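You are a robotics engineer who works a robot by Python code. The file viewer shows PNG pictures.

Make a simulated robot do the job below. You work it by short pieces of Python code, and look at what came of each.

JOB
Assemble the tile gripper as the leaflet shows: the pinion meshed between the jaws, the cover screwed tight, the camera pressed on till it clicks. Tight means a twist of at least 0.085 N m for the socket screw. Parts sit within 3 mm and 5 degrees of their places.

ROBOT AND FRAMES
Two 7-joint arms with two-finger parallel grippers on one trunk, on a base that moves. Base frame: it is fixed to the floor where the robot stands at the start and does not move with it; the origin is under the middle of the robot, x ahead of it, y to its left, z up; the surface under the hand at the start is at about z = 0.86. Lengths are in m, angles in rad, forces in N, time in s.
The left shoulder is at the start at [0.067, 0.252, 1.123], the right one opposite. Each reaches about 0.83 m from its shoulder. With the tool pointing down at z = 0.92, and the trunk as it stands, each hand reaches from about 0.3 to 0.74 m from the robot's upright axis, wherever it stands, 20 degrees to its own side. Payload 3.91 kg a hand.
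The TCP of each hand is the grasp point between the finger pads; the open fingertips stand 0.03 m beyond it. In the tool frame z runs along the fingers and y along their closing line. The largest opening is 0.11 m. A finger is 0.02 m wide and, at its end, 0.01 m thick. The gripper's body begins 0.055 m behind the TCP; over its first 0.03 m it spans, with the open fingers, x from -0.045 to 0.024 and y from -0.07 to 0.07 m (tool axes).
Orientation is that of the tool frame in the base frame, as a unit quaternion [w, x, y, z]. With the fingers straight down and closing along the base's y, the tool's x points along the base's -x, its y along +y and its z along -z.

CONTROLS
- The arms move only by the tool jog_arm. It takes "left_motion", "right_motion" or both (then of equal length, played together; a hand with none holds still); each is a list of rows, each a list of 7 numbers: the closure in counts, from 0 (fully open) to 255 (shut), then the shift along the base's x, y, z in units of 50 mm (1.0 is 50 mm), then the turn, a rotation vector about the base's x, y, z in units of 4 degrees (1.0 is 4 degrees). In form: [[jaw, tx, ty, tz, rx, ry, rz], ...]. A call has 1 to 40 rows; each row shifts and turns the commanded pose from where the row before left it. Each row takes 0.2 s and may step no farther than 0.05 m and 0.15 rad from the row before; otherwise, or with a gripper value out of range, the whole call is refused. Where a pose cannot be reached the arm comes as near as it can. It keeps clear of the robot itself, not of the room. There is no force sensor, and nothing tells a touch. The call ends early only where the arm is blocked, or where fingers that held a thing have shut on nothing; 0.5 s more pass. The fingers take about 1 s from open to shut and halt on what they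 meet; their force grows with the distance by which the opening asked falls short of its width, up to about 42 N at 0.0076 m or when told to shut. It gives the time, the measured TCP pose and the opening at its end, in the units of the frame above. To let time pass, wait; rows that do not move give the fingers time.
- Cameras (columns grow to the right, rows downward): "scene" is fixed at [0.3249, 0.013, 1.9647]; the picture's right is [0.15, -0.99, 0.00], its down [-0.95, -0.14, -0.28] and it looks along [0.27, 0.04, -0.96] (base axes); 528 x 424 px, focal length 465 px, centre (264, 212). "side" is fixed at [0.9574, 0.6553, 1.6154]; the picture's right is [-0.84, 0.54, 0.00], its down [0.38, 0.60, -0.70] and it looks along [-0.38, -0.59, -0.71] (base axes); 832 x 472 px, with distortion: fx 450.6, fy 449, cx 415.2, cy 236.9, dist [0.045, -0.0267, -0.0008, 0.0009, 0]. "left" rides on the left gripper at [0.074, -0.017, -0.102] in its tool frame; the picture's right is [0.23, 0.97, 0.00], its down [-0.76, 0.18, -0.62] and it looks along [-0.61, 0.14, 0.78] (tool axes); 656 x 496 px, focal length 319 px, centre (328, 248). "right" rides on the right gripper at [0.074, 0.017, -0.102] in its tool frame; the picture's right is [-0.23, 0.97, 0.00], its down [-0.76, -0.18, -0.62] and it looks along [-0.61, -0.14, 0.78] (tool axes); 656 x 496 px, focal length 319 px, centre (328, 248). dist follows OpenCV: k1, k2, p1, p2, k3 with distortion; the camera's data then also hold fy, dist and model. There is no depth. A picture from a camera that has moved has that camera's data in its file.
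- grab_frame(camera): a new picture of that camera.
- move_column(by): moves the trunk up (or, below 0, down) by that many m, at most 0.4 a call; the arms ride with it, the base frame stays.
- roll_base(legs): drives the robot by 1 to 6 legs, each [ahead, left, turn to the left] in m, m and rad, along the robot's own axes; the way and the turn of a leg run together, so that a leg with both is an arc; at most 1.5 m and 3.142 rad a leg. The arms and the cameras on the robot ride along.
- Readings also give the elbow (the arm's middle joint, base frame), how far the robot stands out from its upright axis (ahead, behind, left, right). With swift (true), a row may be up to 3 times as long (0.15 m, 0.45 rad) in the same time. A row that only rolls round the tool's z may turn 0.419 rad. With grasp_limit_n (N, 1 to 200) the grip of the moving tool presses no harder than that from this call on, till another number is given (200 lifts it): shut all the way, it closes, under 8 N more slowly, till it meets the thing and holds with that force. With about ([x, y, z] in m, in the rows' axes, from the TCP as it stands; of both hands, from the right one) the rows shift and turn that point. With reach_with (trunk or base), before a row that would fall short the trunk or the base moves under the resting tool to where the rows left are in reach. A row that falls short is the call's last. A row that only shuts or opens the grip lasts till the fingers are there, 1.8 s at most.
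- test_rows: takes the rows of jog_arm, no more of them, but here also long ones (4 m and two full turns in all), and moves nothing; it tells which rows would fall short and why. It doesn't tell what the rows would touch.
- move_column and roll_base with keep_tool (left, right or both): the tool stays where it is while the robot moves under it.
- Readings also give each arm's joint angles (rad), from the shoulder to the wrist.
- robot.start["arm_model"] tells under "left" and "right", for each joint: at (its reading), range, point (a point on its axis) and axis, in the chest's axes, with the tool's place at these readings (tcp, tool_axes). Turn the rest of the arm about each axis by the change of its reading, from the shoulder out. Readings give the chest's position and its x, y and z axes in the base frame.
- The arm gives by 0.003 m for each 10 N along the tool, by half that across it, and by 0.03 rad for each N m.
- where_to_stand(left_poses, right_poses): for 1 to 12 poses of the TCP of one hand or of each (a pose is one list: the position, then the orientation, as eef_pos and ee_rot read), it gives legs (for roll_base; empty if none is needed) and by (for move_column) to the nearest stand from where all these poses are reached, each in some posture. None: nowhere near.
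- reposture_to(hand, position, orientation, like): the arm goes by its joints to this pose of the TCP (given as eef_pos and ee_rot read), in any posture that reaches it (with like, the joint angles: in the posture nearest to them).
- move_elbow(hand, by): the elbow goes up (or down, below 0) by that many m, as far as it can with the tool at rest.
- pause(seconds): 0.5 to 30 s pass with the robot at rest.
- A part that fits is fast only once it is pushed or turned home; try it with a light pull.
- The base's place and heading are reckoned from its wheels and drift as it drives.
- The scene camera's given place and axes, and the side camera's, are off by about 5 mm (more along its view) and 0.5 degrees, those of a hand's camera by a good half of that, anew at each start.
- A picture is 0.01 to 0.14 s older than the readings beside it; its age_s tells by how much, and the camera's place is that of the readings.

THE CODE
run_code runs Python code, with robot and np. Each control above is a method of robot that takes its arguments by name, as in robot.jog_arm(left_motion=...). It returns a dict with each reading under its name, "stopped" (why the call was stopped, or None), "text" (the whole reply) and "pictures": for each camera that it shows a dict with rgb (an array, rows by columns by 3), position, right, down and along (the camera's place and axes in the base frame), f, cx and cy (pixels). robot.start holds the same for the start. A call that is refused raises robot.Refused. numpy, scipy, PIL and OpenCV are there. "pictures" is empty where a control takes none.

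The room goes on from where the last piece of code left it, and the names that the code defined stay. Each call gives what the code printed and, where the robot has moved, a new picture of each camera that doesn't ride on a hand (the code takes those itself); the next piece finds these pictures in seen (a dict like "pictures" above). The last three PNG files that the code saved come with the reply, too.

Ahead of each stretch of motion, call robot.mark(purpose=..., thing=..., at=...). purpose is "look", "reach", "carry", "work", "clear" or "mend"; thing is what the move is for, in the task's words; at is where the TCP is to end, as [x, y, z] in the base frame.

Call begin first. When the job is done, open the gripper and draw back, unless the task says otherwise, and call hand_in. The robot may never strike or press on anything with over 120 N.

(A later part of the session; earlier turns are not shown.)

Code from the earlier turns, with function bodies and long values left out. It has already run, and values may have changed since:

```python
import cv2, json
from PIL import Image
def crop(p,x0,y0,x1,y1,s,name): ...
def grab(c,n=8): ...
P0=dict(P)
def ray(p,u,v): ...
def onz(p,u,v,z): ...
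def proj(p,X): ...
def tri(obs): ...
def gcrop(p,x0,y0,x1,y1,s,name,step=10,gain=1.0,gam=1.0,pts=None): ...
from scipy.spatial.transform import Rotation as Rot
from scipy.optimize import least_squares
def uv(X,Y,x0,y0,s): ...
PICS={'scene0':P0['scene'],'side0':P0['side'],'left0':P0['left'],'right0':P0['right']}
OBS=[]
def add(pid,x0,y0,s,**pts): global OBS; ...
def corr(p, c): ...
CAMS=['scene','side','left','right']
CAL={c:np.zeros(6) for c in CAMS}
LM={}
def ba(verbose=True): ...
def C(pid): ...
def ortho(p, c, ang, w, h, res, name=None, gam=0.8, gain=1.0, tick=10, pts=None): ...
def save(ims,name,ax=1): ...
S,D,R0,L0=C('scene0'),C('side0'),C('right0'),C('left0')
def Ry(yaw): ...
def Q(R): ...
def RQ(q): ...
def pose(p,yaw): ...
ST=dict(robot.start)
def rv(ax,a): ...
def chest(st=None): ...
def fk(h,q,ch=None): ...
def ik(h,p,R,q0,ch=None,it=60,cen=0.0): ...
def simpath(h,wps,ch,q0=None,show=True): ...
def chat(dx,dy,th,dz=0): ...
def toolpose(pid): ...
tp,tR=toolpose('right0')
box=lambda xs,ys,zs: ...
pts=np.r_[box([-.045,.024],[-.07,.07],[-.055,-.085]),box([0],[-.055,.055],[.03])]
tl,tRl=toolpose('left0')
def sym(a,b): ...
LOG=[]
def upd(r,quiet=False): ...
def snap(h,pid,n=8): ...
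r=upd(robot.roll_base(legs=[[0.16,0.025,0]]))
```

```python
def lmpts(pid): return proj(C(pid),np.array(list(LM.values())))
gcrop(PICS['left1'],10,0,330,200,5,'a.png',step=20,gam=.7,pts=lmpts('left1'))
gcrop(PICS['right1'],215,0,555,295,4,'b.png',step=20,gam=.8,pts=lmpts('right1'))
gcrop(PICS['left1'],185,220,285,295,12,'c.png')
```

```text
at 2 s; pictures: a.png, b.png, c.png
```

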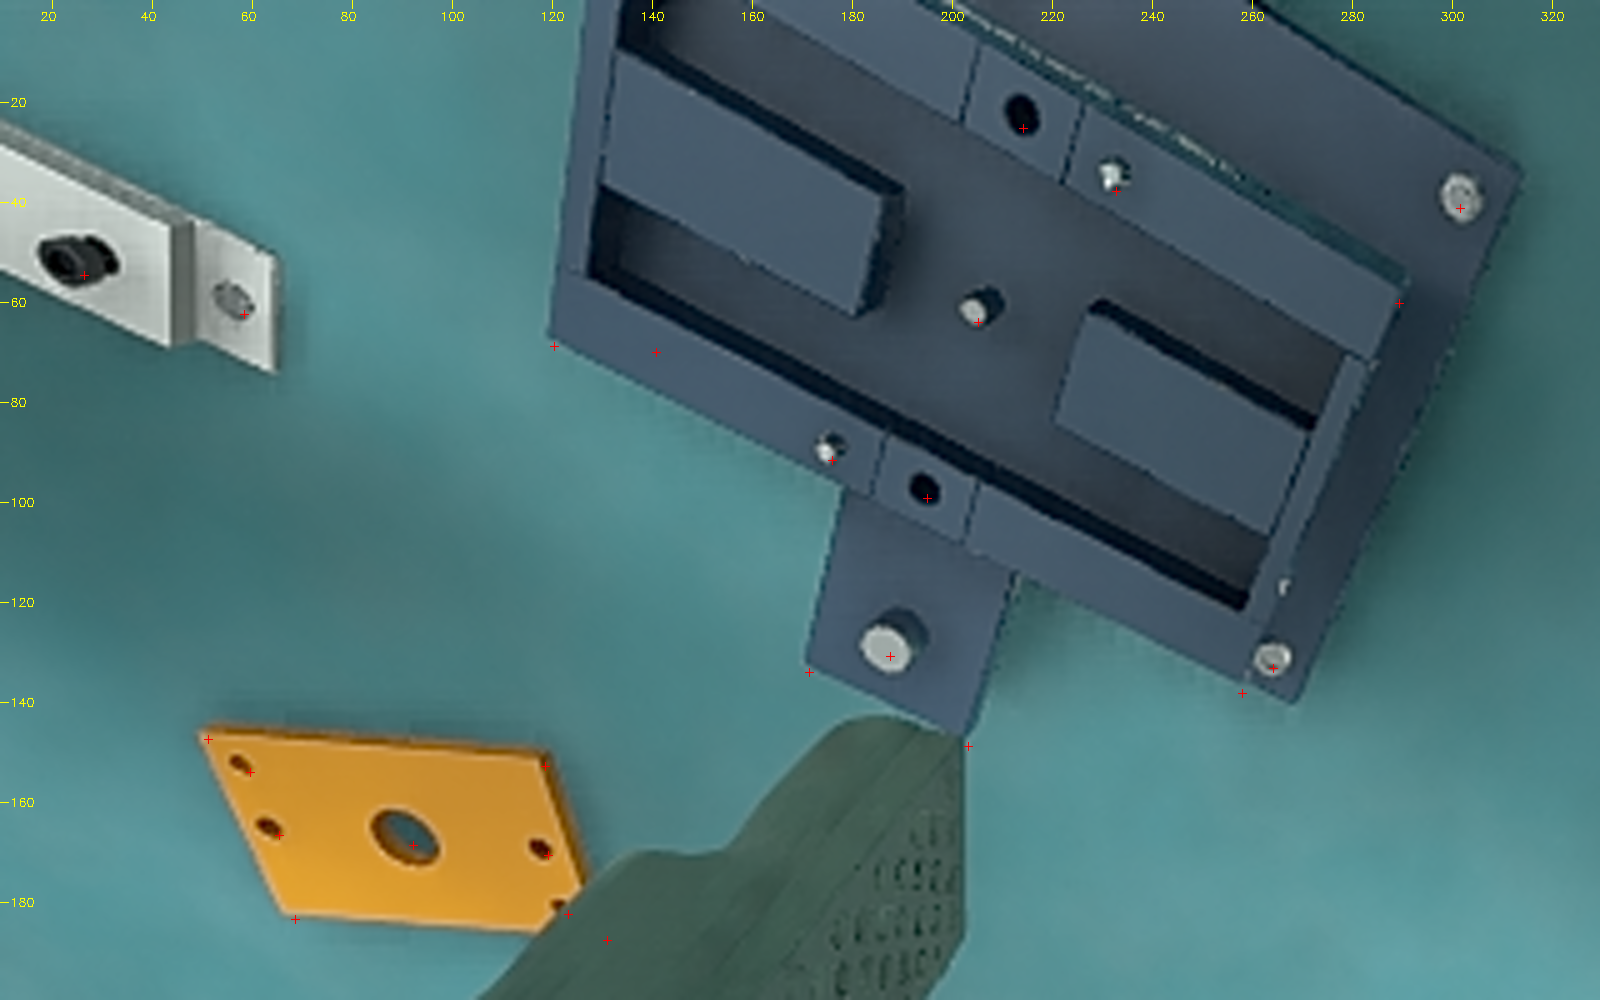

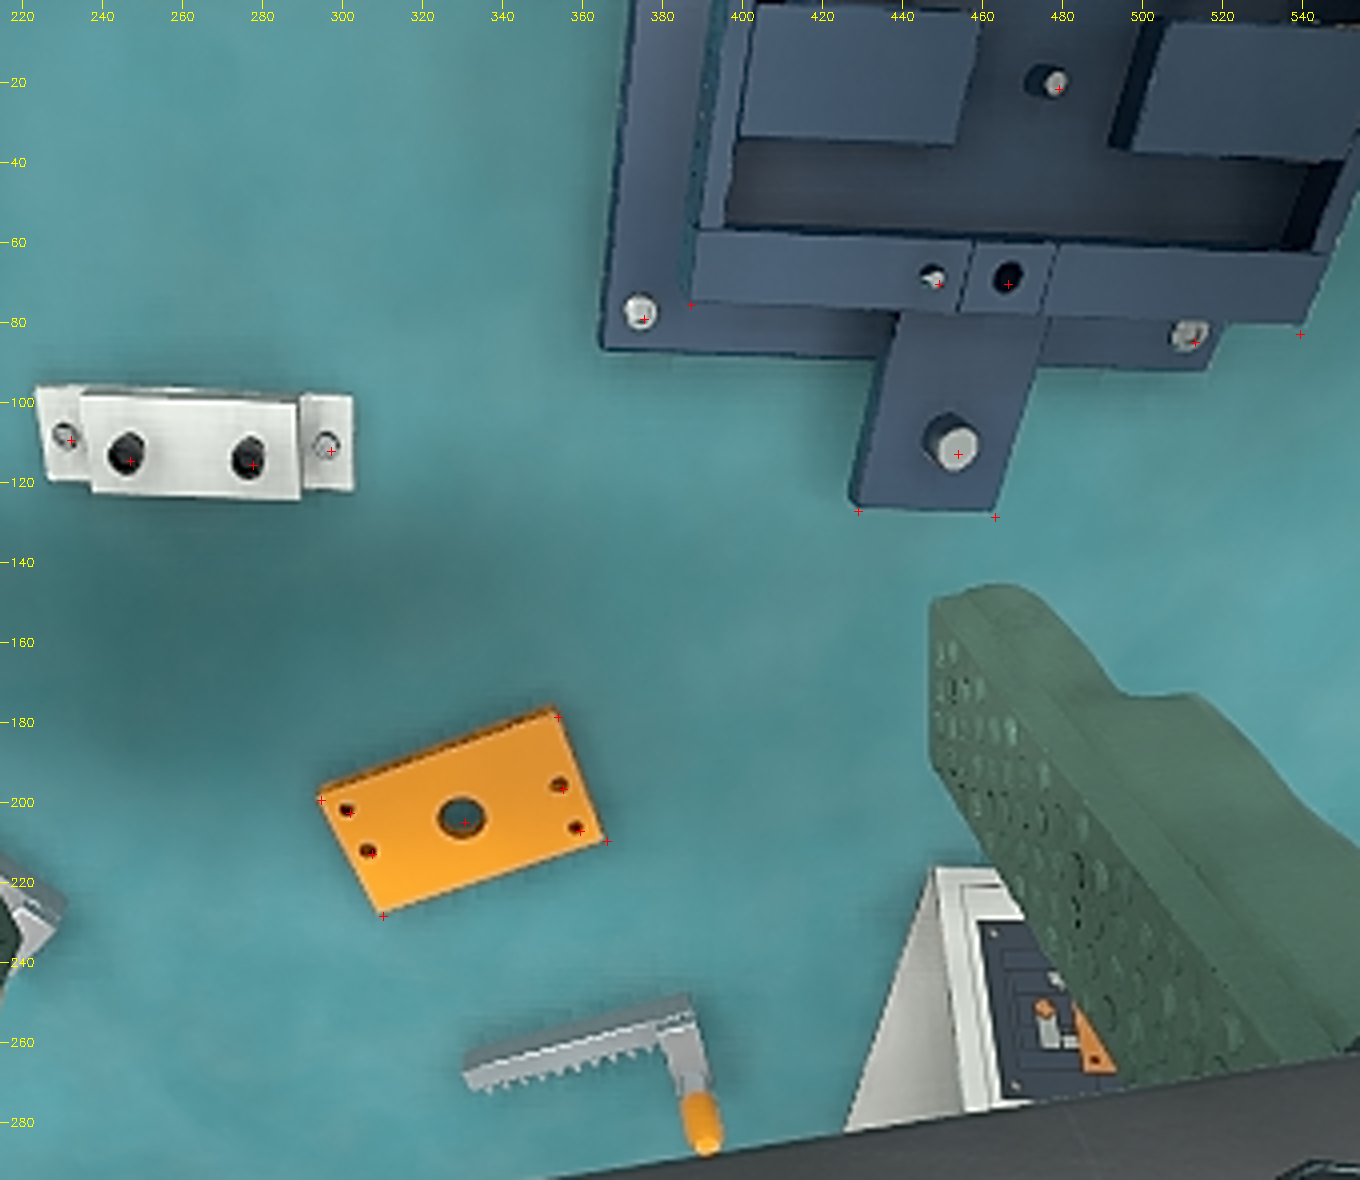

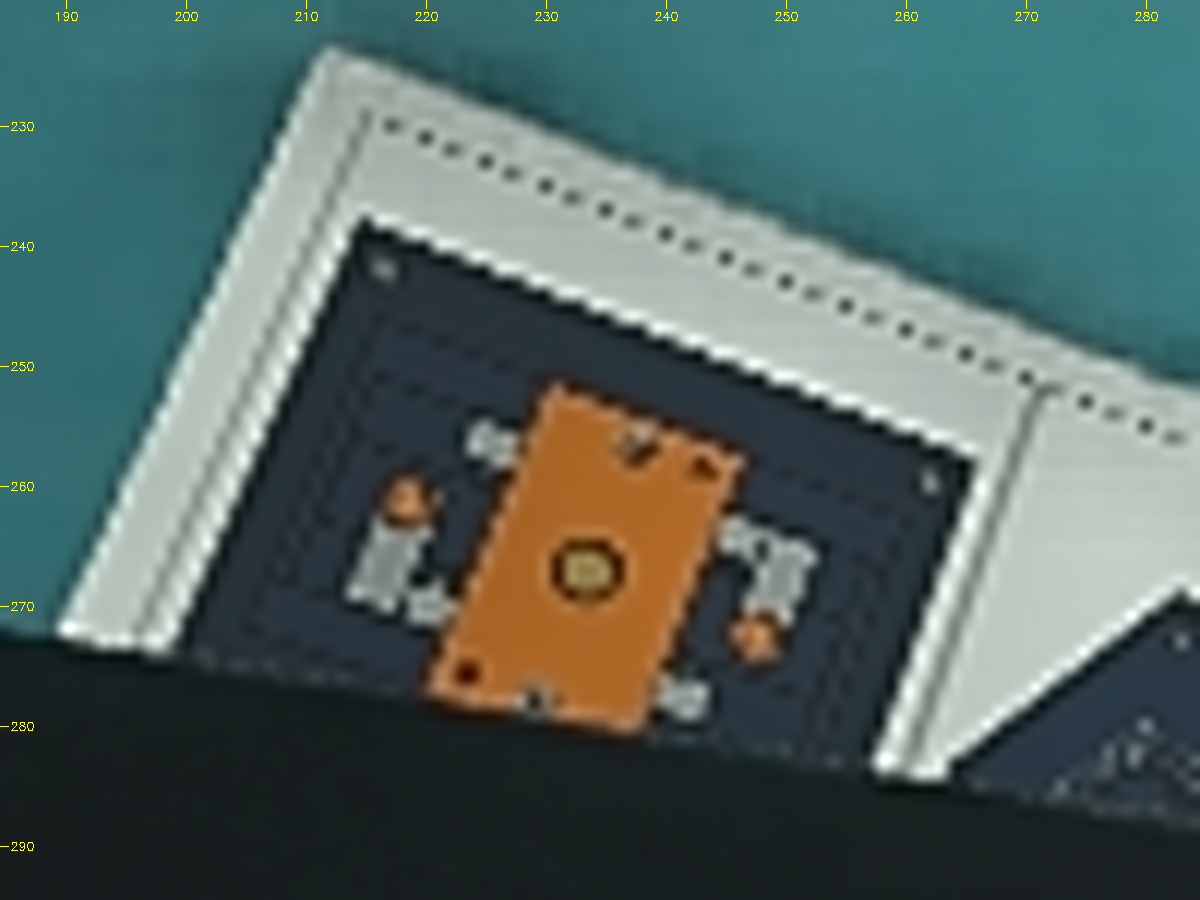

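```python
add('left1',10,0,5,hN=(1021,115),dN=(1111,177),pin=(973,311),hF=(924,489),dF=(826,451),peg=(885,649),bNL=(1461,198),bFL=(1273,659),tFR=(546,335),tabR=(805,662),hsL=(233,301),s1=(62,262),cdR=(239,763),chR=(269,828),chL=(540,848),cc=(405,837),cvNR=(197,733),cvFR=(284,913))
add('right1',215,0,4,pin=(1056,83),hF=(1008,277),dF=(937,279),peg=(958,449),bFR=(641,312),bFL=(1190,335),tabR=(858,506),tabL=(994,510),hsL=(326,445),hsR=(65,435),s1=(247,461),s2=(124,456),cdR=(347,810),chR=(368,851),chL=(559,785),cdL=(576,827),cc=(461,818),cvNR=(318,796),cvNL=(555,712),cvFL=(604,839),cvFR=(381,914))
CMD={h:[np.array(ST[h+'_eef_pos']),RQ(ST[h+'_ee_rot']),0.] for h in('left','right')}
def cnt(w): return float(np.clip(255*(1-w/.110),0,255))
from scipy.spatial.transform import Slerp
def plan(h,wps,jaw=None,v=.2,w=.6,blend=.03,jfrac=(0,.8),minrows=1,start=None,ease=True):
    # wps: list of (pos,Rot). returns list of (jaw,pos,Rot) per row
    p0,R0_,j0=start or CMD[h]
    ps=[p0]+[np.array(a[0],float) for a in wps];Rs=[R0_]+[a[1] for a in wps]
    vs=[a[2] if len(a)>2 else v for a in wps]
    dt=[max(np.linalg.norm(ps[i+1]-ps[i])/vs[i],(Rs[i+1]*Rs[i].inv()).magnitude()/w,1e-3) for i in range(len(wps))]
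    T=np.r_[0,np.cumsum(dt)];sl=Slerp(T,Rot.concatenate(Rs));ps=np.array(ps)
    n=max(int(np.ceil(T[-1]/.2-1e-6)),minrows)
    ts=np.linspace(0,T[-1],n+1)
    Pp=np.stack([np.interp(ts,T,ps[:,k]) for k in range(3)],1)
    if ease and n>2:
        ker=np.array([.3,.4,.3])
        Pp=np.stack([np.convolve(np.r_[[Pp[0,k]]*2,Pp[:,k],[Pp[-1,k]]*2],ker,'valid') for k in range(3)],1)
        ts=np.clip(np.convolve(np.r_[0,0,ts,T[-1],T[-1]],ker,'valid'),0,T[-1])
    n=len(ts)-1
    j1=j0 if jaw is None else jaw
    js=[j0+(j1-j0)*np.clip((k/n-jfrac[0])/(jfrac[1]-jfrac[0]),0,1) for k in range(n+1)]
    return [(js[k],Pp[k],sl(ts[k])) for k in range(1,n+1)]
def torows(h,pl):
    p,R,_=CMD[h];rows=[]
    for j,p1,R1 in pl:
        rows.append([float(j)]+[float(x) for x in (p1-p)/.05]+[float(x) for x in (R1*R.inv()).as_rotvec(degrees=True)/4]);p,R=p1,R1
    return rows
def rep(h):
    p=np.array(ST[h+'_eef_pos']);e=(RQ(ST[h+'_ee_rot'])*CMD[h][1].inv()).as_rotvec()
    print(h,'t',ST['t'],'pos',np.round(p*1000,1),'-cmd',np.round((p-CMD[h][0])*1000,1),'rot err mrad',np.round(e*1000,1),'w',ST[h+'_gripper_width'],'q',ST[h+'_joint angles'],'chest',ST['chest position'])
def run(left=None,right=None,quiet=False,**kw):
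    pls={h:list(pl) for h,pl in(('left',left),('right',right)) if pl}
    n=max(len(p) for p in pls.values())
    for h in pls: pls[h]+=[pls[h][-1]]*(n-len(pls[h]))
    for i in range(0,n,40):
        r=upd(robot.jog_arm(**{h+'_motion':torows(h,pl[i:i+40]) for h,pl in pls.items()},**kw))
        for h,pl in pls.items():
            j,p,R=pl[i:i+40][-1];CMD[h]=[np.array(p),R,j]
        if r['stopped']: print(r['text']);break
    if not quiet:
        for h in pls: rep(h)
    return r
def test(h,pl):
    r=robot.test_rows(**{h+'_motion':torows(h,pl)[:40]});print(len(pl),r['text']);return r
pl=plan('right',[([.815,-.14,.965],Ry(8))],jaw=cnt(.045))
r=test('right',plan('right',[([.815,-.14,.965],Ry(8)),([.836,-.133,.903],Ry(8))],jaw=cnt(.045)))
print({k:v for k,v in r.items() if k!='text'})
```

```text
13 every row is in reach
{'stopped': None, 'every row is in reach': '', 'pictures': {}}
at 2 s; pictures: scene, side
```

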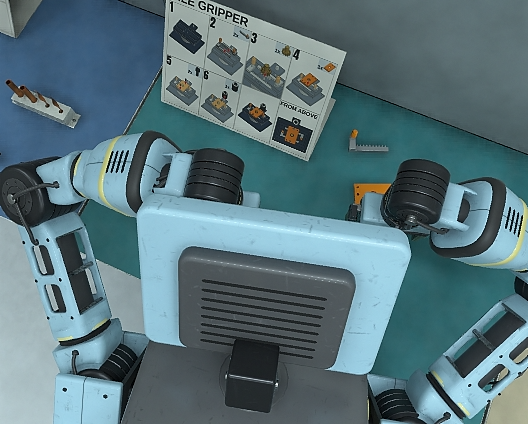

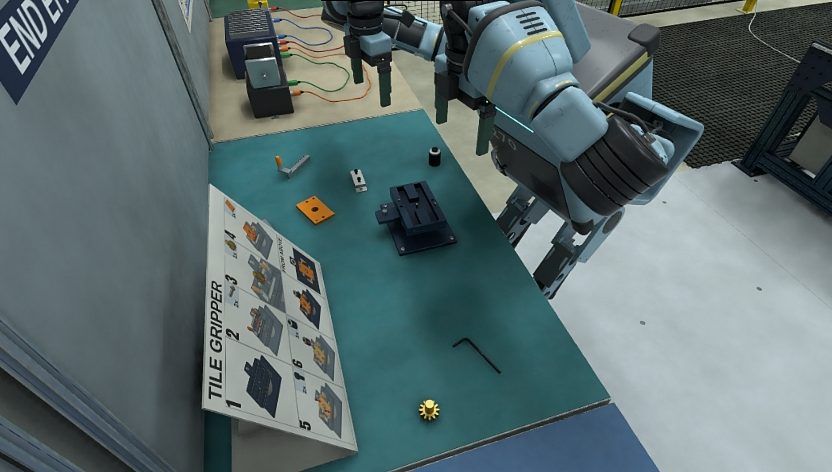

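```python
robot.mark(purpose='reach',thing='first jaw (right hand) and pinion (left hand)',at=[.82,-.137,.96])
r=run(right=plan('right',[([.82,-.137,.96],Ry(8))],jaw=cnt(.045)),left=plan('left',[([.755,.384,.965],Ry(0))],jaw=cnt(.05)))
print(r['text'])
snap('left','left2');snap('right','right2')
for h in('left','right'):
    tp,tR=toolpose(h+'2');print(np.round(tp*1000,1),np.round((Rot.from_matrix(tR)*CMD[h][1].inv()).as_rotvec()*1000,1))
    f=fk(h,ST[h+'_joint angles']);print(np.round(f[0]*1000,1),np.round((Rot.from_matrix(f[1])*CMD[h][1].inv()).as_rotvec()*1000,1))
gcrop(PICS['left2'],0,0,656,340,2,'a.png',step=50);gcrop(PICS['right2'],0,0,656,340,2,'b.png',step=50)
```

```text
left t 5.2 pos [753.1 386.9 963.5] -cmd [-1.9  2.9 -1.5] rot err mrad [2. 0. 6.] w 0.0494 q [2.131, 0.852, -1.595, 1.346, 1.609, -1.609, 0.504] chest [0.2086, 0.0238, 1.1326]
right t 5.2 pos [ 820.1 -137.1  960.2] -cmd [ 0.1 -0.1  0.2] rot err mrad [ 0.1 -2.  -1.6] w 0.0447 q [2.128, 0.276, -1.627, 0.899, -1.496, 1.581, -2.663] chest [0.2086, 0.0238, 1.1326]
t: 5.2
left_eef_pos: [0.7531, 0.3869, 0.9635]
left_ee_rot: [0.0, -0.003, 1.0, 0.001]
left_gripper_width: 0.0494
left_joint angles: [2.131, 0.852, -1.595, 1.346, 1.609, -1.609, 0.504]
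left_elbow: [0.4703, 0.5034, 1.1393]
right_eef_pos: [0.8201, -0.1371, 0.9602]
right_ee_rot: [0.001, -0.069, 0.998, 0.0]
right_gripper_width: 0.0447
right_joint angles: [2.128, 0.276, -1.627, 0.899, -1.496, 1.581, -2.663]
right_elbow: [0.5501, -0.2897, 1.1441]
left joints allow a turn about the tool's z of: [3.491, -2.443]
right joints allow a turn about the tool's z of: [5.585, -0.349]
trunk travel left (down, up): [-0.387, 0.127]
robot x, y, heading: [0.1604, 0.0229, -0.01]
stands out: [0.713, 0.296, 0.548, 0.383]
chest position: [0.2086, 0.0238, 1.1326]
chest axes: [[0.8834, -0.0054, -0.4687], [0.0061, 1.0, 0.0001], [0.4687, -0.0029, 0.8834]]
[754.7 385.7 964.8] [ 1.2 -1.9  6.7]
[754.5 384.1 963.5] [ 0.5 -2.5  3.7]
[ 819.4 -138.5  960.8] [ 0.6 -1.8 -3.9]
[ 820.6 -139.   960.3] [ 0.8 -2.1 -2.7]
at 5 s; pictures: scene, side, a.png, b.png
```

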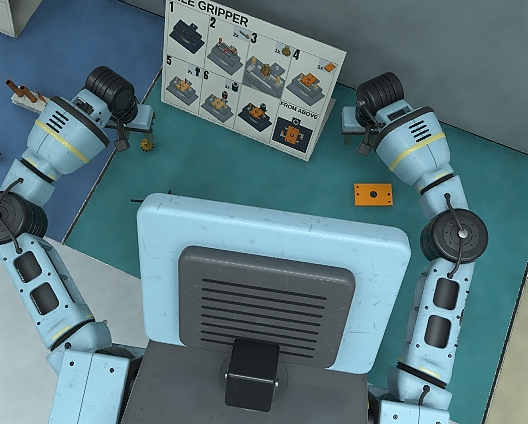

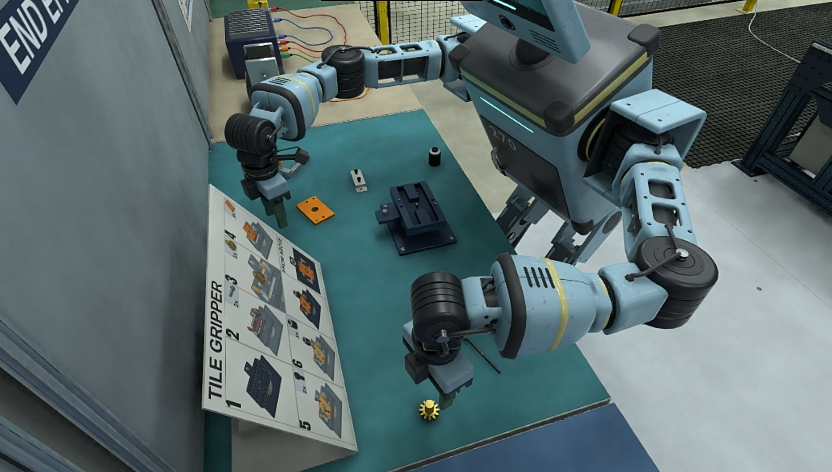

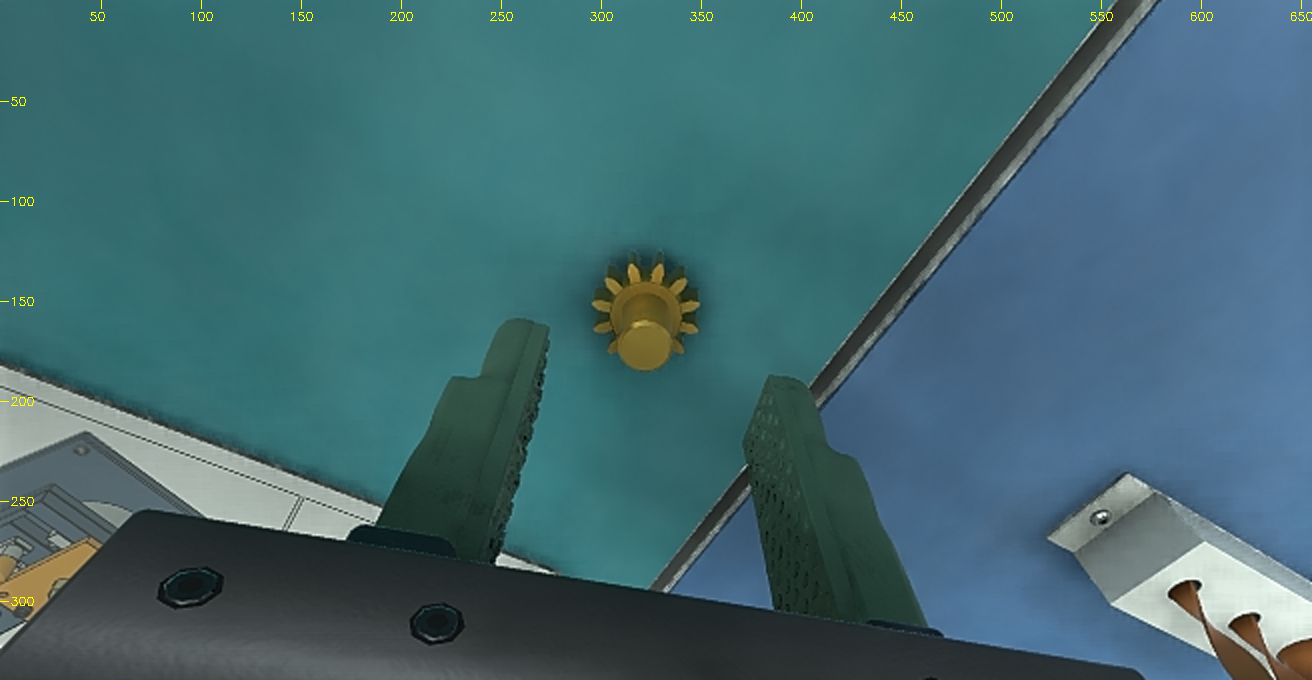

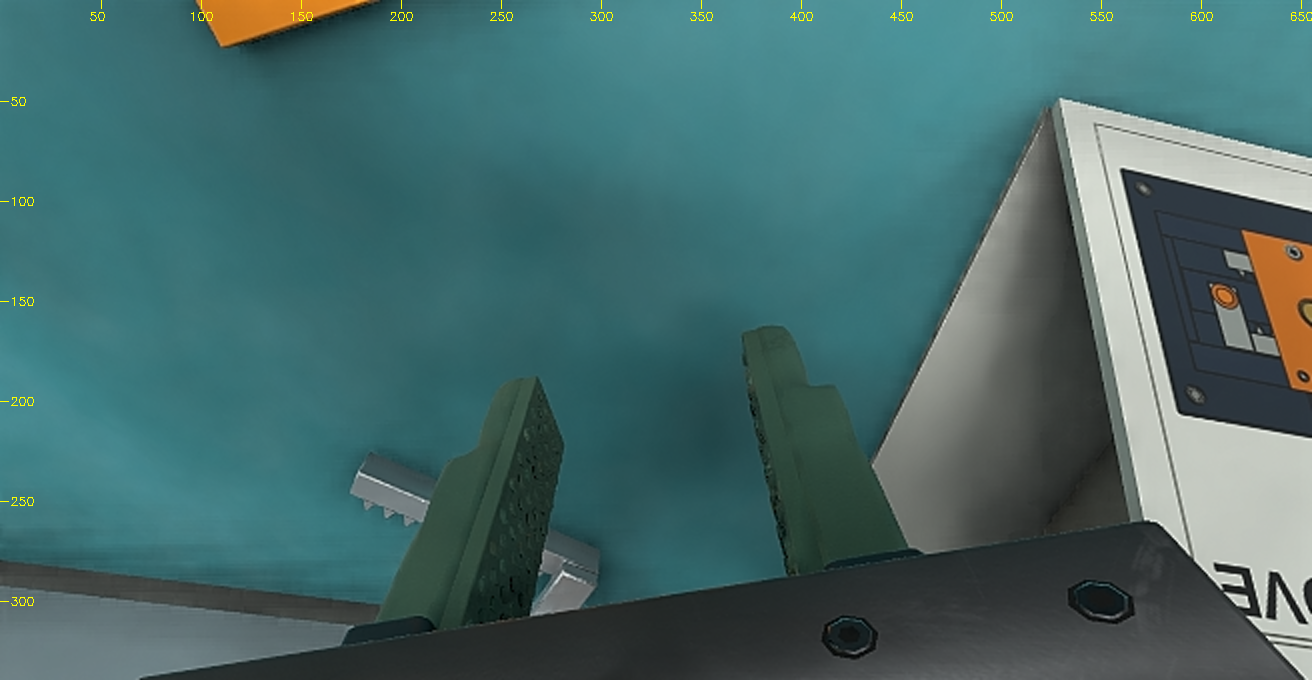

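```python
R2=C('right2')
gcrop(PICS['right2'],165,215,315,315,9,'a.png')
gcrop(PICS['right2'],545,70,656,230,7,'b.png')
for n,(u,v),z in [('arm corner',(298,291),.878),('end',(179,239),.871),('wall1',(0,280),.859),('wall2',(190,303),.859)]: print(n,onz(R2,u,v,z))
s2=grab('scene');d2=grab('side')
save([cv2.resize(s2['rgb'][60:260,320:520],None,fx=4,fy=4,interpolation=cv2.INTER_CUBIC),cv2.resize(d2['rgb'][80:280,190:390],None,fx=4,fy=4,interpolation=cv2.INTER_CUBIC)],'c.png')
```

```text
arm corner [ 0.93269414 -0.17429162  0.878     ]
end [ 0.87738247 -0.25559991  0.871     ]
wall1 [ 0.91541682 -0.43751807  0.859     ]
wall2 [ 0.9592283  -0.28171693  0.859     ]
at 5 s; pictures: a.png, b.png, c.png
```

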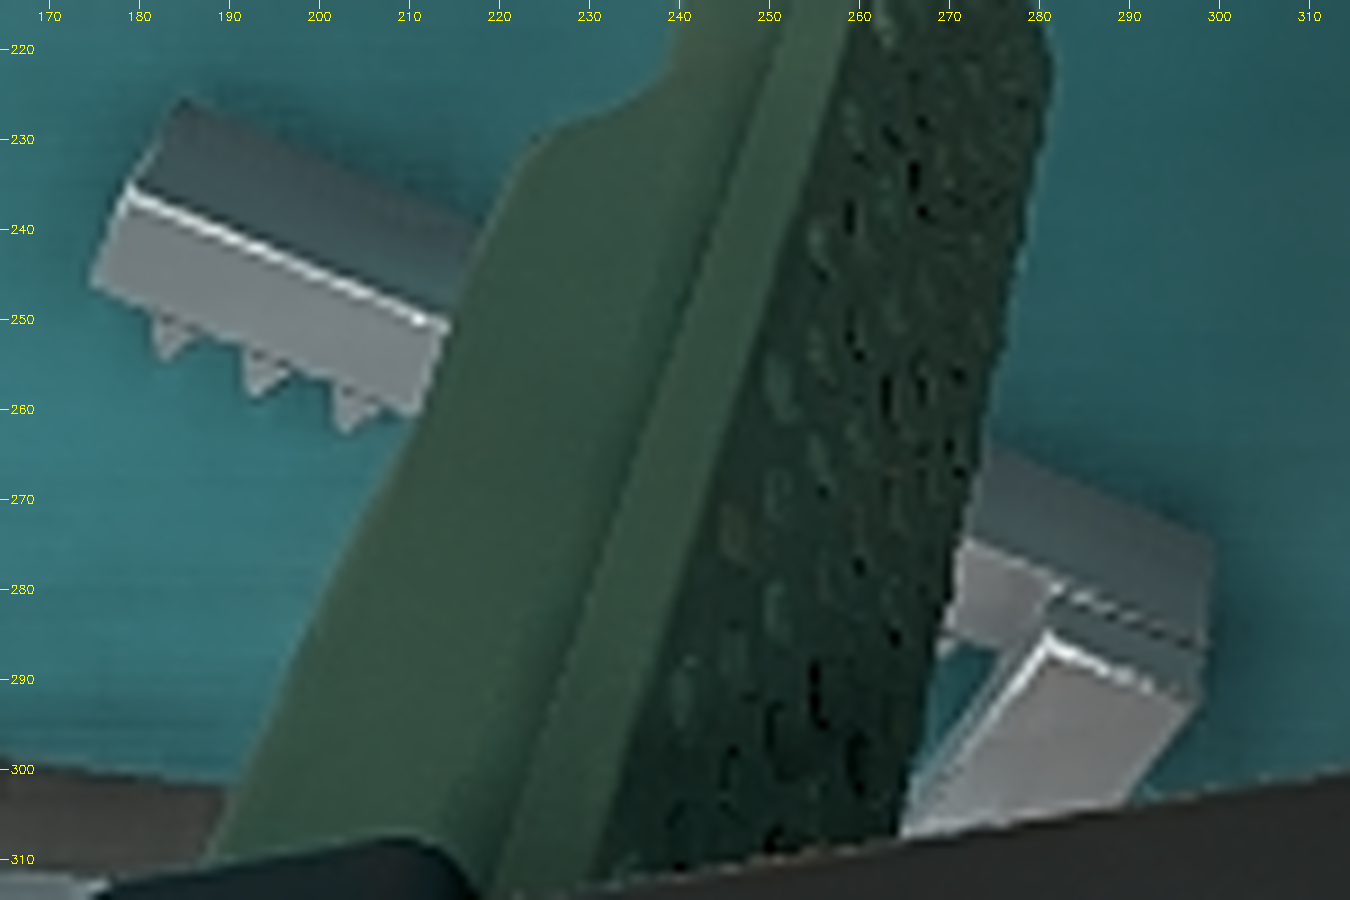

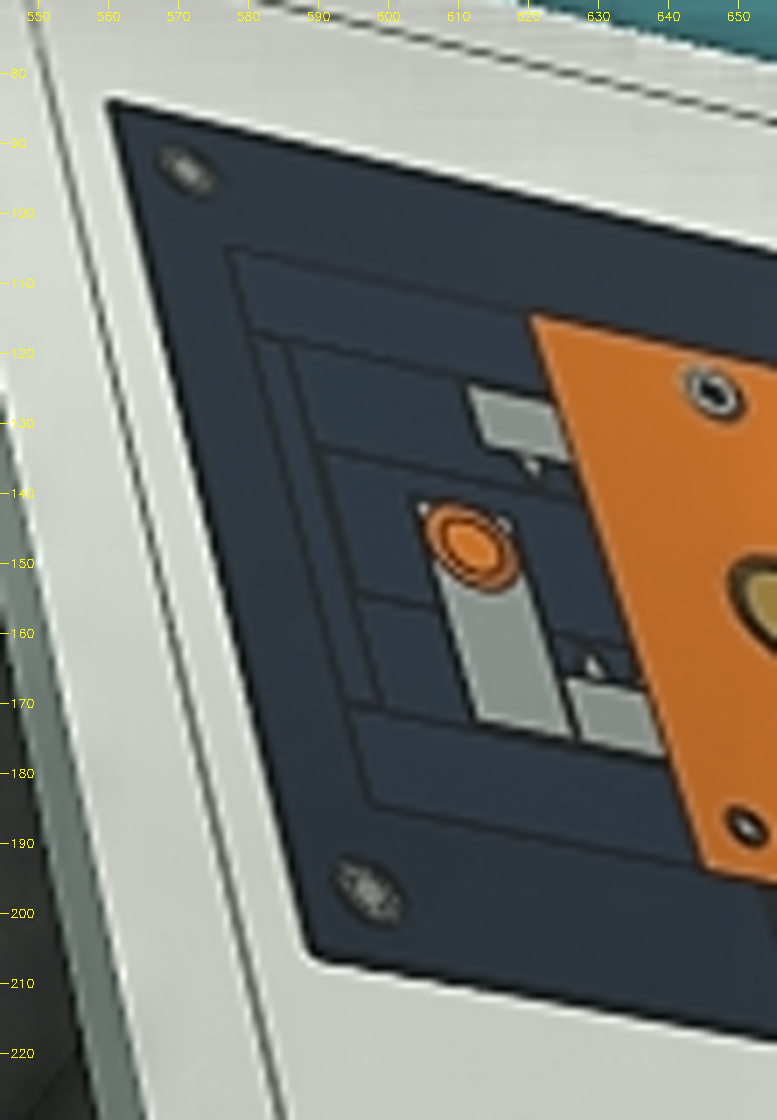

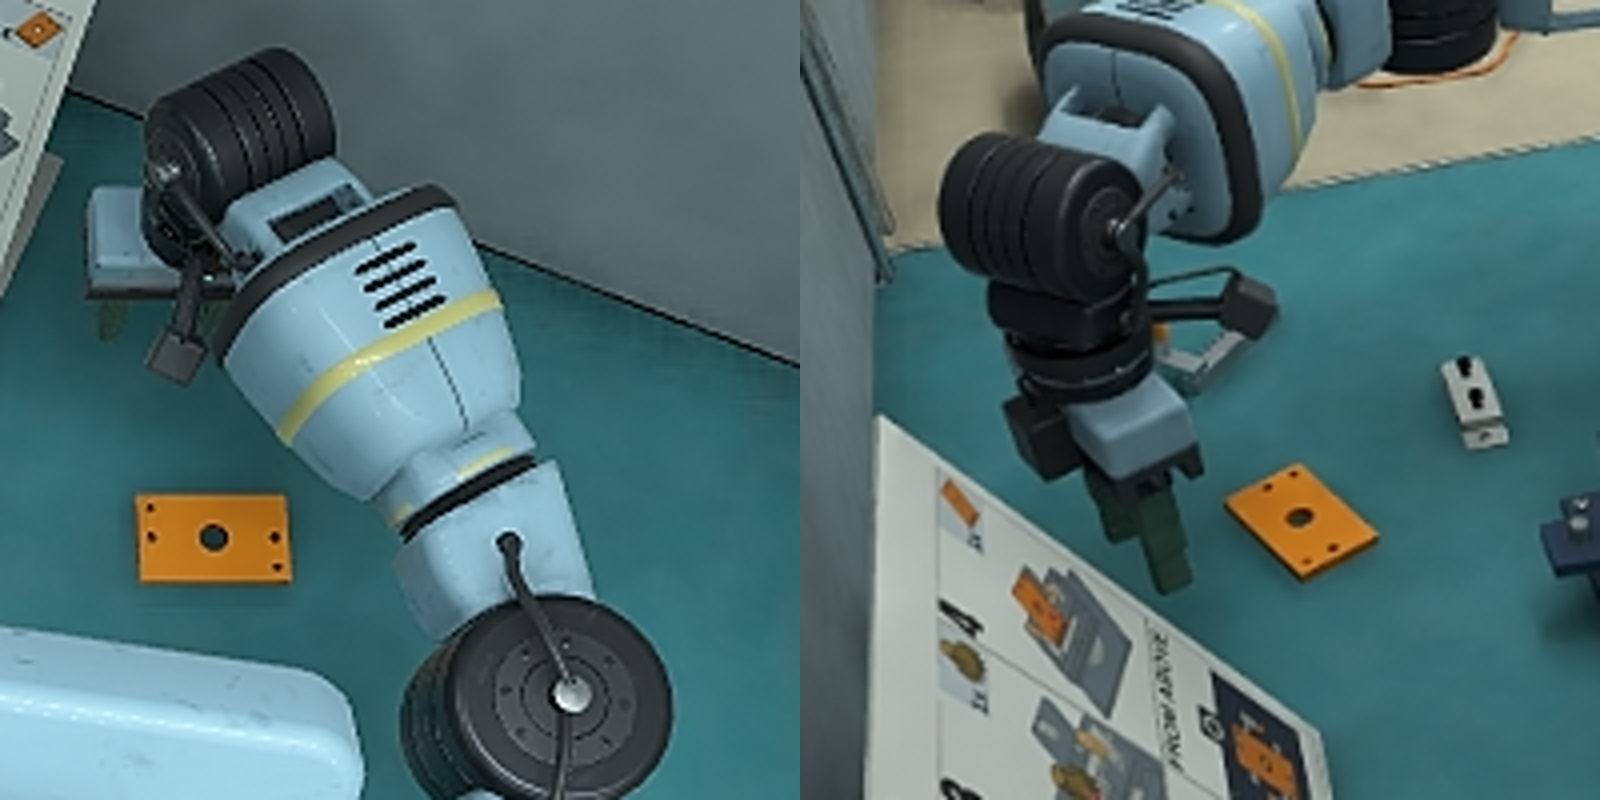

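```python
def toolcam(h,cal=True):
    sg=1 if h=='right' else -1
    al=np.array([-.6068,-.1405*sg,.7823]);al/=np.linalg.norm(al);rt=np.cross(al,[0,0,1.]);rt/=np.linalg.norm(rt);dn=np.cross(al,rt)
    p=dict(position=np.array([.074,.017*sg,-.102]),right=rt,down=dn,along=al,f=319.2,cx=328.,cy=248.)
    return corr(p,CAL[h]) if cal else p
def crops(items,s,name,gam=.6,ncol=4):
    ims=[]
    for p,x0,y0,w,h,*rest in items:
        gcrop(p,x0,y0,x0+w,y0+h,s,'/tmp/t.png',gam=gam,pts=rest[0] if rest else None);ims.append(np.array(Image.open('/tmp/t.png')))
    while len(ims)%ncol: ims.append(np.zeros_like(ims[0]))
    save([np.concatenate(ims[i:i+ncol],1) for i in range(0,len(ims),ncol)],name,0)
crops([(PICS['right0'],175,190,55,75),(PICS['right0'],435,135,55,75),(PICS['right2'],235,178,55,75),(PICS['right2'],360,153,55,75)],7,'a.png')
crops([(PICS['left0'],160,133,55,75),(PICS['left0'],420,190,55,75),(PICS['left2'],230,150,55,75),(PICS['left2'],360,178,55,75)],7,'b.png')
src=np.float32([uv(*a,545,70,7) for a in[(228,246),(372,804),(706,866),(530,313)]])
k=8;dst=np.float32([[(x+10)*k,(55-y)*k] for x,y in[(76,-46),(76,46),(28,46),(28,-46)]])
im=cv2.warpPerspective(PICS['right2']['rgb'],cv2.getPerspectiveTransform(src,dst),(100*k,110*k),flags=cv2.INTER_CUBIC)
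for x in range(0,90,5): cv2.line(im,((x+10)*k,0),((x+10)*k,12),(255,255,0));cv2.putText(im,str(x),((x+10)*k-8,26),0,.4,(255,255,0))
Image.fromarray(im).save('c.png')
```

```text
at 5 s; pictures: t.png, b.png, c.png
```

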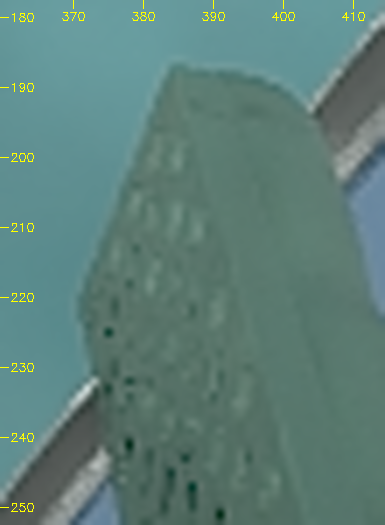

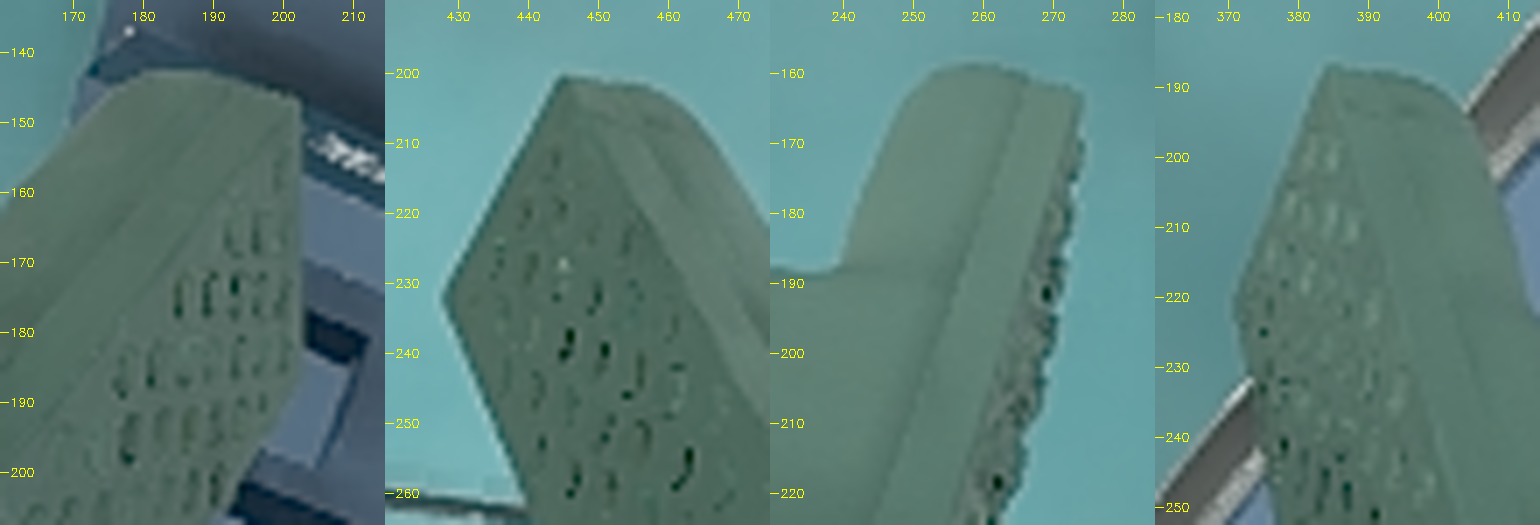

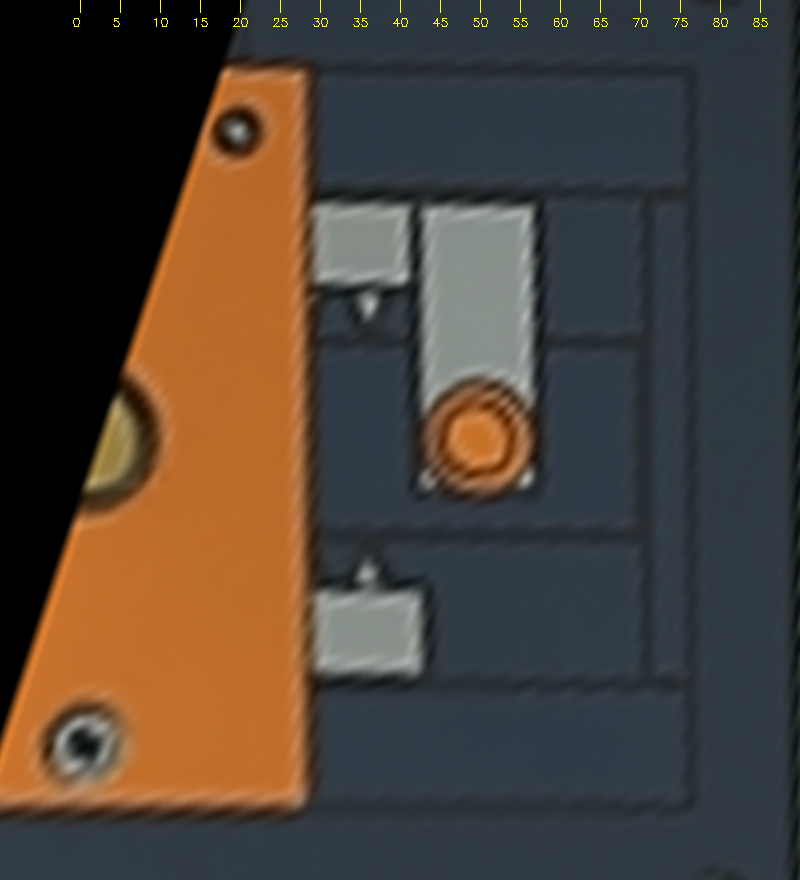

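View /workdir/runs/start0/a.png

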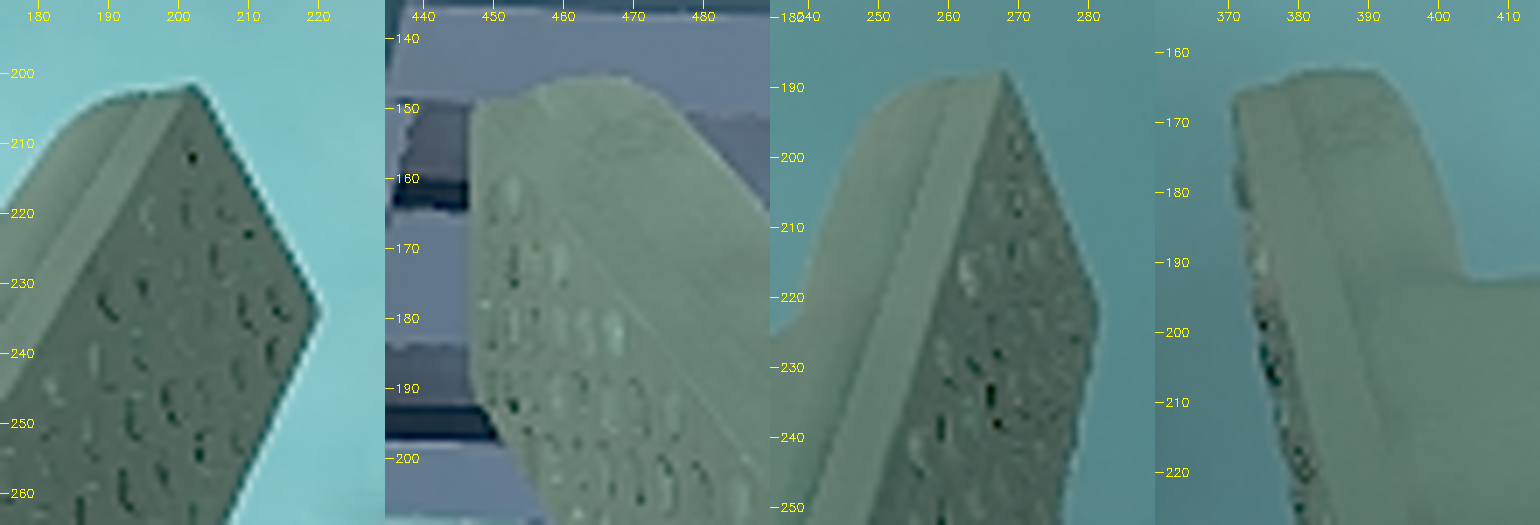

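```python
FOBS=[('right',.1102,1,-1,202.6,201.3),('right',.1102,-1,-1,220.4,234.4),('right',.1102,1,1,446.6,149.3),('right',.1102,-1,1,446.6,190.3),('right',.0447,1,-1,268.1,187.3),('right',.0447,-1,-1,281.7,222.3),('right',.0447,1,1,370.5,165.8),
('left',.1102,1,-1,202.4,146.7),('left',.1102,-1,-1,202.5,187.3),('left',.1102,1,1,444.6,200.),('left',.1102,-1,1,427.5,232.3),('left',.0494,1,-1,274.2,162.6),('left',.0494,1,1,384.3,186.6),('left',.0494,-1,1,370.6,221.)]
STAND=1
for k in PICS: PICS[k]['stand']=0 if k.endswith('0') else 1
for h in('left','right'): PICS[h+'0']['st']={k:v for k,v in robot.start.items() if k not in('pictures','arm_model','text')}
def snap(h,pid,n=8):
    p=grab(h,n);p['cam']=h;p['stand']=STAND;p['st']={k:v for k,v in ST.items() if k not in('pictures','arm_model','text')}
    if h in CMD: p['cmd']=list(CMD[h])
    PICS[pid]=p;return p
def meas(pid):
    p=PICS[pid];h=p['cam']
    if 'meas' not in p:
        tp,tR=toolpose(pid);st=p['st']
        p['meas']=((tp+np.array(st[h+'_eef_pos']))/2,Rot.concatenate([Rot.from_matrix(tR),RQ(st[h+'_ee_rot'])]).mean())
    return p['meas']
PC={};SO={0:np.zeros(3),1:np.zeros(3)}
def tpose(pid,pc=None,so=None):
    t,R=meas(pid);pc=PC.get(pid,np.zeros(6)) if pc is None else pc;so=SO[PICS[pid]['stand']] if so is None else so
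    Z=Rot.from_rotvec([0,0,so[2]]);c=np.array([.15,0,0])
    return Z.apply(t-c)+c+[so[0],so[1],0]+pc[:3],Rot.from_rotvec(pc[3:])*Z*R
def camat(p,t,R,cal=None):
    c=corr(toolcam(p['cam'],False),CAL[p['cam']] if cal is None else cal);q=dict(p);M=R.as_matrix()
    q['position']=t+M@c['position']
    for k in('right','down','along'):q[k]=M@c[k]
    return q
def C(pid,cal=None,pc=None,so=None):
    p=PICS[pid]
    if p['cam'] in('scene','side'): return corr(p,CAL[p['cam']] if cal is None else cal)
    return camat(p,*tpose(pid,pc,so),cal)
FP=np.array([.01,.03])
def ba(verbose=True,show=None):
    global FP
    names=sorted({o[1] for o in OBS if sum(q[1]==o[1] for q in OBS)>1})
    X0=[LM[n] if n in LM else tri([(C(o[0]),o[2],o[3]) for o in OBS if o[1]==n])[0] for n in names]
    pids=sorted({o[0] for o in OBS if o[1] in names});hp=[p for p in pids if PICS[p]['cam'] in('left','right')]
    sts=[s for s in SO if s!=STAND]
    dat={pid:([names.index(o[1]) for o in OBS if o[0]==pid and o[1] in names],np.array([o[2:4] for o in OBS if o[0]==pid and o[1] in names])) for pid in pids}
    def un(x):
        cal={c:x[6*i:6*i+6] for i,c in enumerate(CAMS)};i=24;fp=x[i:i+2];i+=2
        so={STAND:np.zeros(3)}
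        for s in sts: so[s]=x[i:i+3];i+=3
        pc={}
        for p in hp: pc[p]=x[i:i+6];i+=6
        return cal,fp,so,pc,x[i:].reshape(-1,3)
    def res(x):
        cal,fp,so,pc,X=un(x);r=[]
        for pid in pids:
            q=C(pid,cal[PICS[pid]['cam']],pc.get(pid),so[PICS[pid]['stand']])
            r.append((proj(q,X[dat[pid][0]])-dat[pid][1]).ravel()/.3)
        tc={h:corr(toolcam(h,False),cal[h]) for h in('left','right')}
        for h,w,sx,sy,u,v in FOBS: r.append((proj(tc[h],[sx*fp[0],sy*w/2,fp[1]])[0]-[u,v])/.4)
        for c in CAMS: r.append(cal[c]/((1.2 if c in('scene','side') else .55)*np.array([.004,.004,.007,.007,.007,.007])))
        r.append((fp-[.01,.03])/.0004)
        for s in sts:r.append(so[s]/[.003,.003,.005])
        for p in hp:r.append(pc[p]/[.0006,.0006,.0005,.0012,.0012,.0015])
        return np.concatenate(r)
    x0=np.concatenate([CAL[c] for c in CAMS]+[FP]+[SO[s] for s in sts]+[PC.get(p,np.zeros(6)) for p in hp]+[np.ravel(X0)])
    s=least_squares(res,x0,loss='soft_l1',f_scale=2,x_scale=.001,max_nfev=25)
    cal,FP,so,pc,X=un(s.x);CAL.update(cal);SO.update(so);PC.update(pc);LM.update(dict(zip(names,X)))
    if verbose:
        for pid in pids:
            e=proj(C(pid),X[dat[pid][0]])-dat[pid][1];k=np.abs(e).max(1).argmax()
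            print(pid,'rms %.2f'%np.sqrt((e**2).mean()),names[dat[pid][0][k]],np.round(e[k],1),np.round(PC[pid]*1000,1) if pid in PC else '')
        for c in CAMS: print(c,np.round(CAL[c]*1000,1))
        print('FP',FP,'SO',SO,'finger rms',np.sqrt(np.mean([(proj(toolcam(h),[sx*FP[0],sy*w/2,FP[1]])[0]-[u,v])**2 for h,w,sx,sy,u,v in FOBS])))
        print('; '.join(f'{n} {np.round(LM[n]*1000,1)}' for n in (show or names)))
add('right2',0,0,2,cvFR=(221,47))
ba()
R2=C('right2')
for n,X,Y,z in [('end top back',129,188,.871),('end top front',90,285,.871),('end bot',184,96,.859),('head bot',1217,543,.859),('head top',1207,648,.871),('arm top o',1200,700,.879),('arm top i',1047,640,.879)]:
    print(n,np.round(onz(R2,*uv(X,Y,165,215,9),z)*1000,1))
```

```text
left0 rms 0.15 peg [0.  0.4] [-0.2  0.1  0.3 -0.1 -0.2 -0.2]
left1 rms 0.14 tabR [-0.1  0.4] [-0.2  0.2 -0.1  0.3 -0.   0.4]
right0 rms 0.18 cvNL [ 0.5 -0.4] [ 0.2 -0.1 -0.2 -0.6  0.8 -0.2]
right1 rms 0.11 tabR [-0.3 -0.1] [ 0.4 -0.  -0.1  0.4 -0.9  0.2]
right2 rms 0.02 cvFR [-0. -0.] [-0.2 -0.2  0.1 -0.1  0.1 -0.1]
scene0 rms 0.17 cvNL [0.5 0.1] 
side0 rms 0.18 cvFR [-0.2 -0.4] 
scene [-1.3  0.7  3.6 -4.8 -1.9  3.4]
side [-3.2 -0.8 -0.6  1.6 -2.7  7.1]
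left [ 0.5  1.5  3.2 -4.8  4.2 -3.3]
right [ 2.9  1.   4.9 -0.2 -2.  -1.9]
FP [0.00968051 0.02998402] SO {0: array([-0.00054484,  0.00012772, -0.00104667]), 1: array([0., 0., 0.])} finger rms 0.5920679129776458
bFL [605.6  43.1 869.3]; bFR [ 563.3 -109.5  869.5]; bNL [491.5  74.3 869.5]; bNR [449.8 -78.4 869.7]; cc [ 715.2 -197.5  865.8]; cdL [ 728.4 -157.   866.4]; cdR [ 701.8 -237.6  866.1]; chL [ 709.9 -159.8  865.7]; chR [ 720.7 -234.8  866. ]; cvFL [ 736.7 -147.7  864.3]; cvFR [ 749.7 -238.1  865.7]; cvNL [ 681.6 -156.2  865.1]; cvNR [ 694.4 -246.5  865.6]; dF [559.1 -45.7 932.5]; dN [496.3  10.9 932.1]; hF [563.9 -27.7 927.4]; hN [490.9  -7.7 927.3]; hsL [ 578.9 -208.2  862.6]; hsR [ 557.2 -284.6  864. ]; peg [602.7 -38.3 924.4]; pin [527.4 -17.5 924.6]; s1 [ 572.7 -229.1  882.6]; s2 [ 563.2 -263.8  882.2]; tFL [592.5  43.1 925. ]; tFR [ 551.  -102.7  927. ]; tNL [503.7  67.3 926.9]; tNR [464.  -78.2 926.4]; tabL [626.3 -24.5 912.1]; tabR [615.9 -61.7 912.6]
end top back [ 876.2 -250.6  871. ]
end top front [ 885.6 -257.7  871. ]
end bot [ 875.4 -250.   859. ]
head bot [ 934.5 -170.6  859. ]
head top [ 936.5 -170.9  871. ]
arm top o [ 935.  -170.7  879. ]
arm top i [ 926.2 -183.1  879. ]
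at 5 s; pictures: none, as the robot has not moved
```

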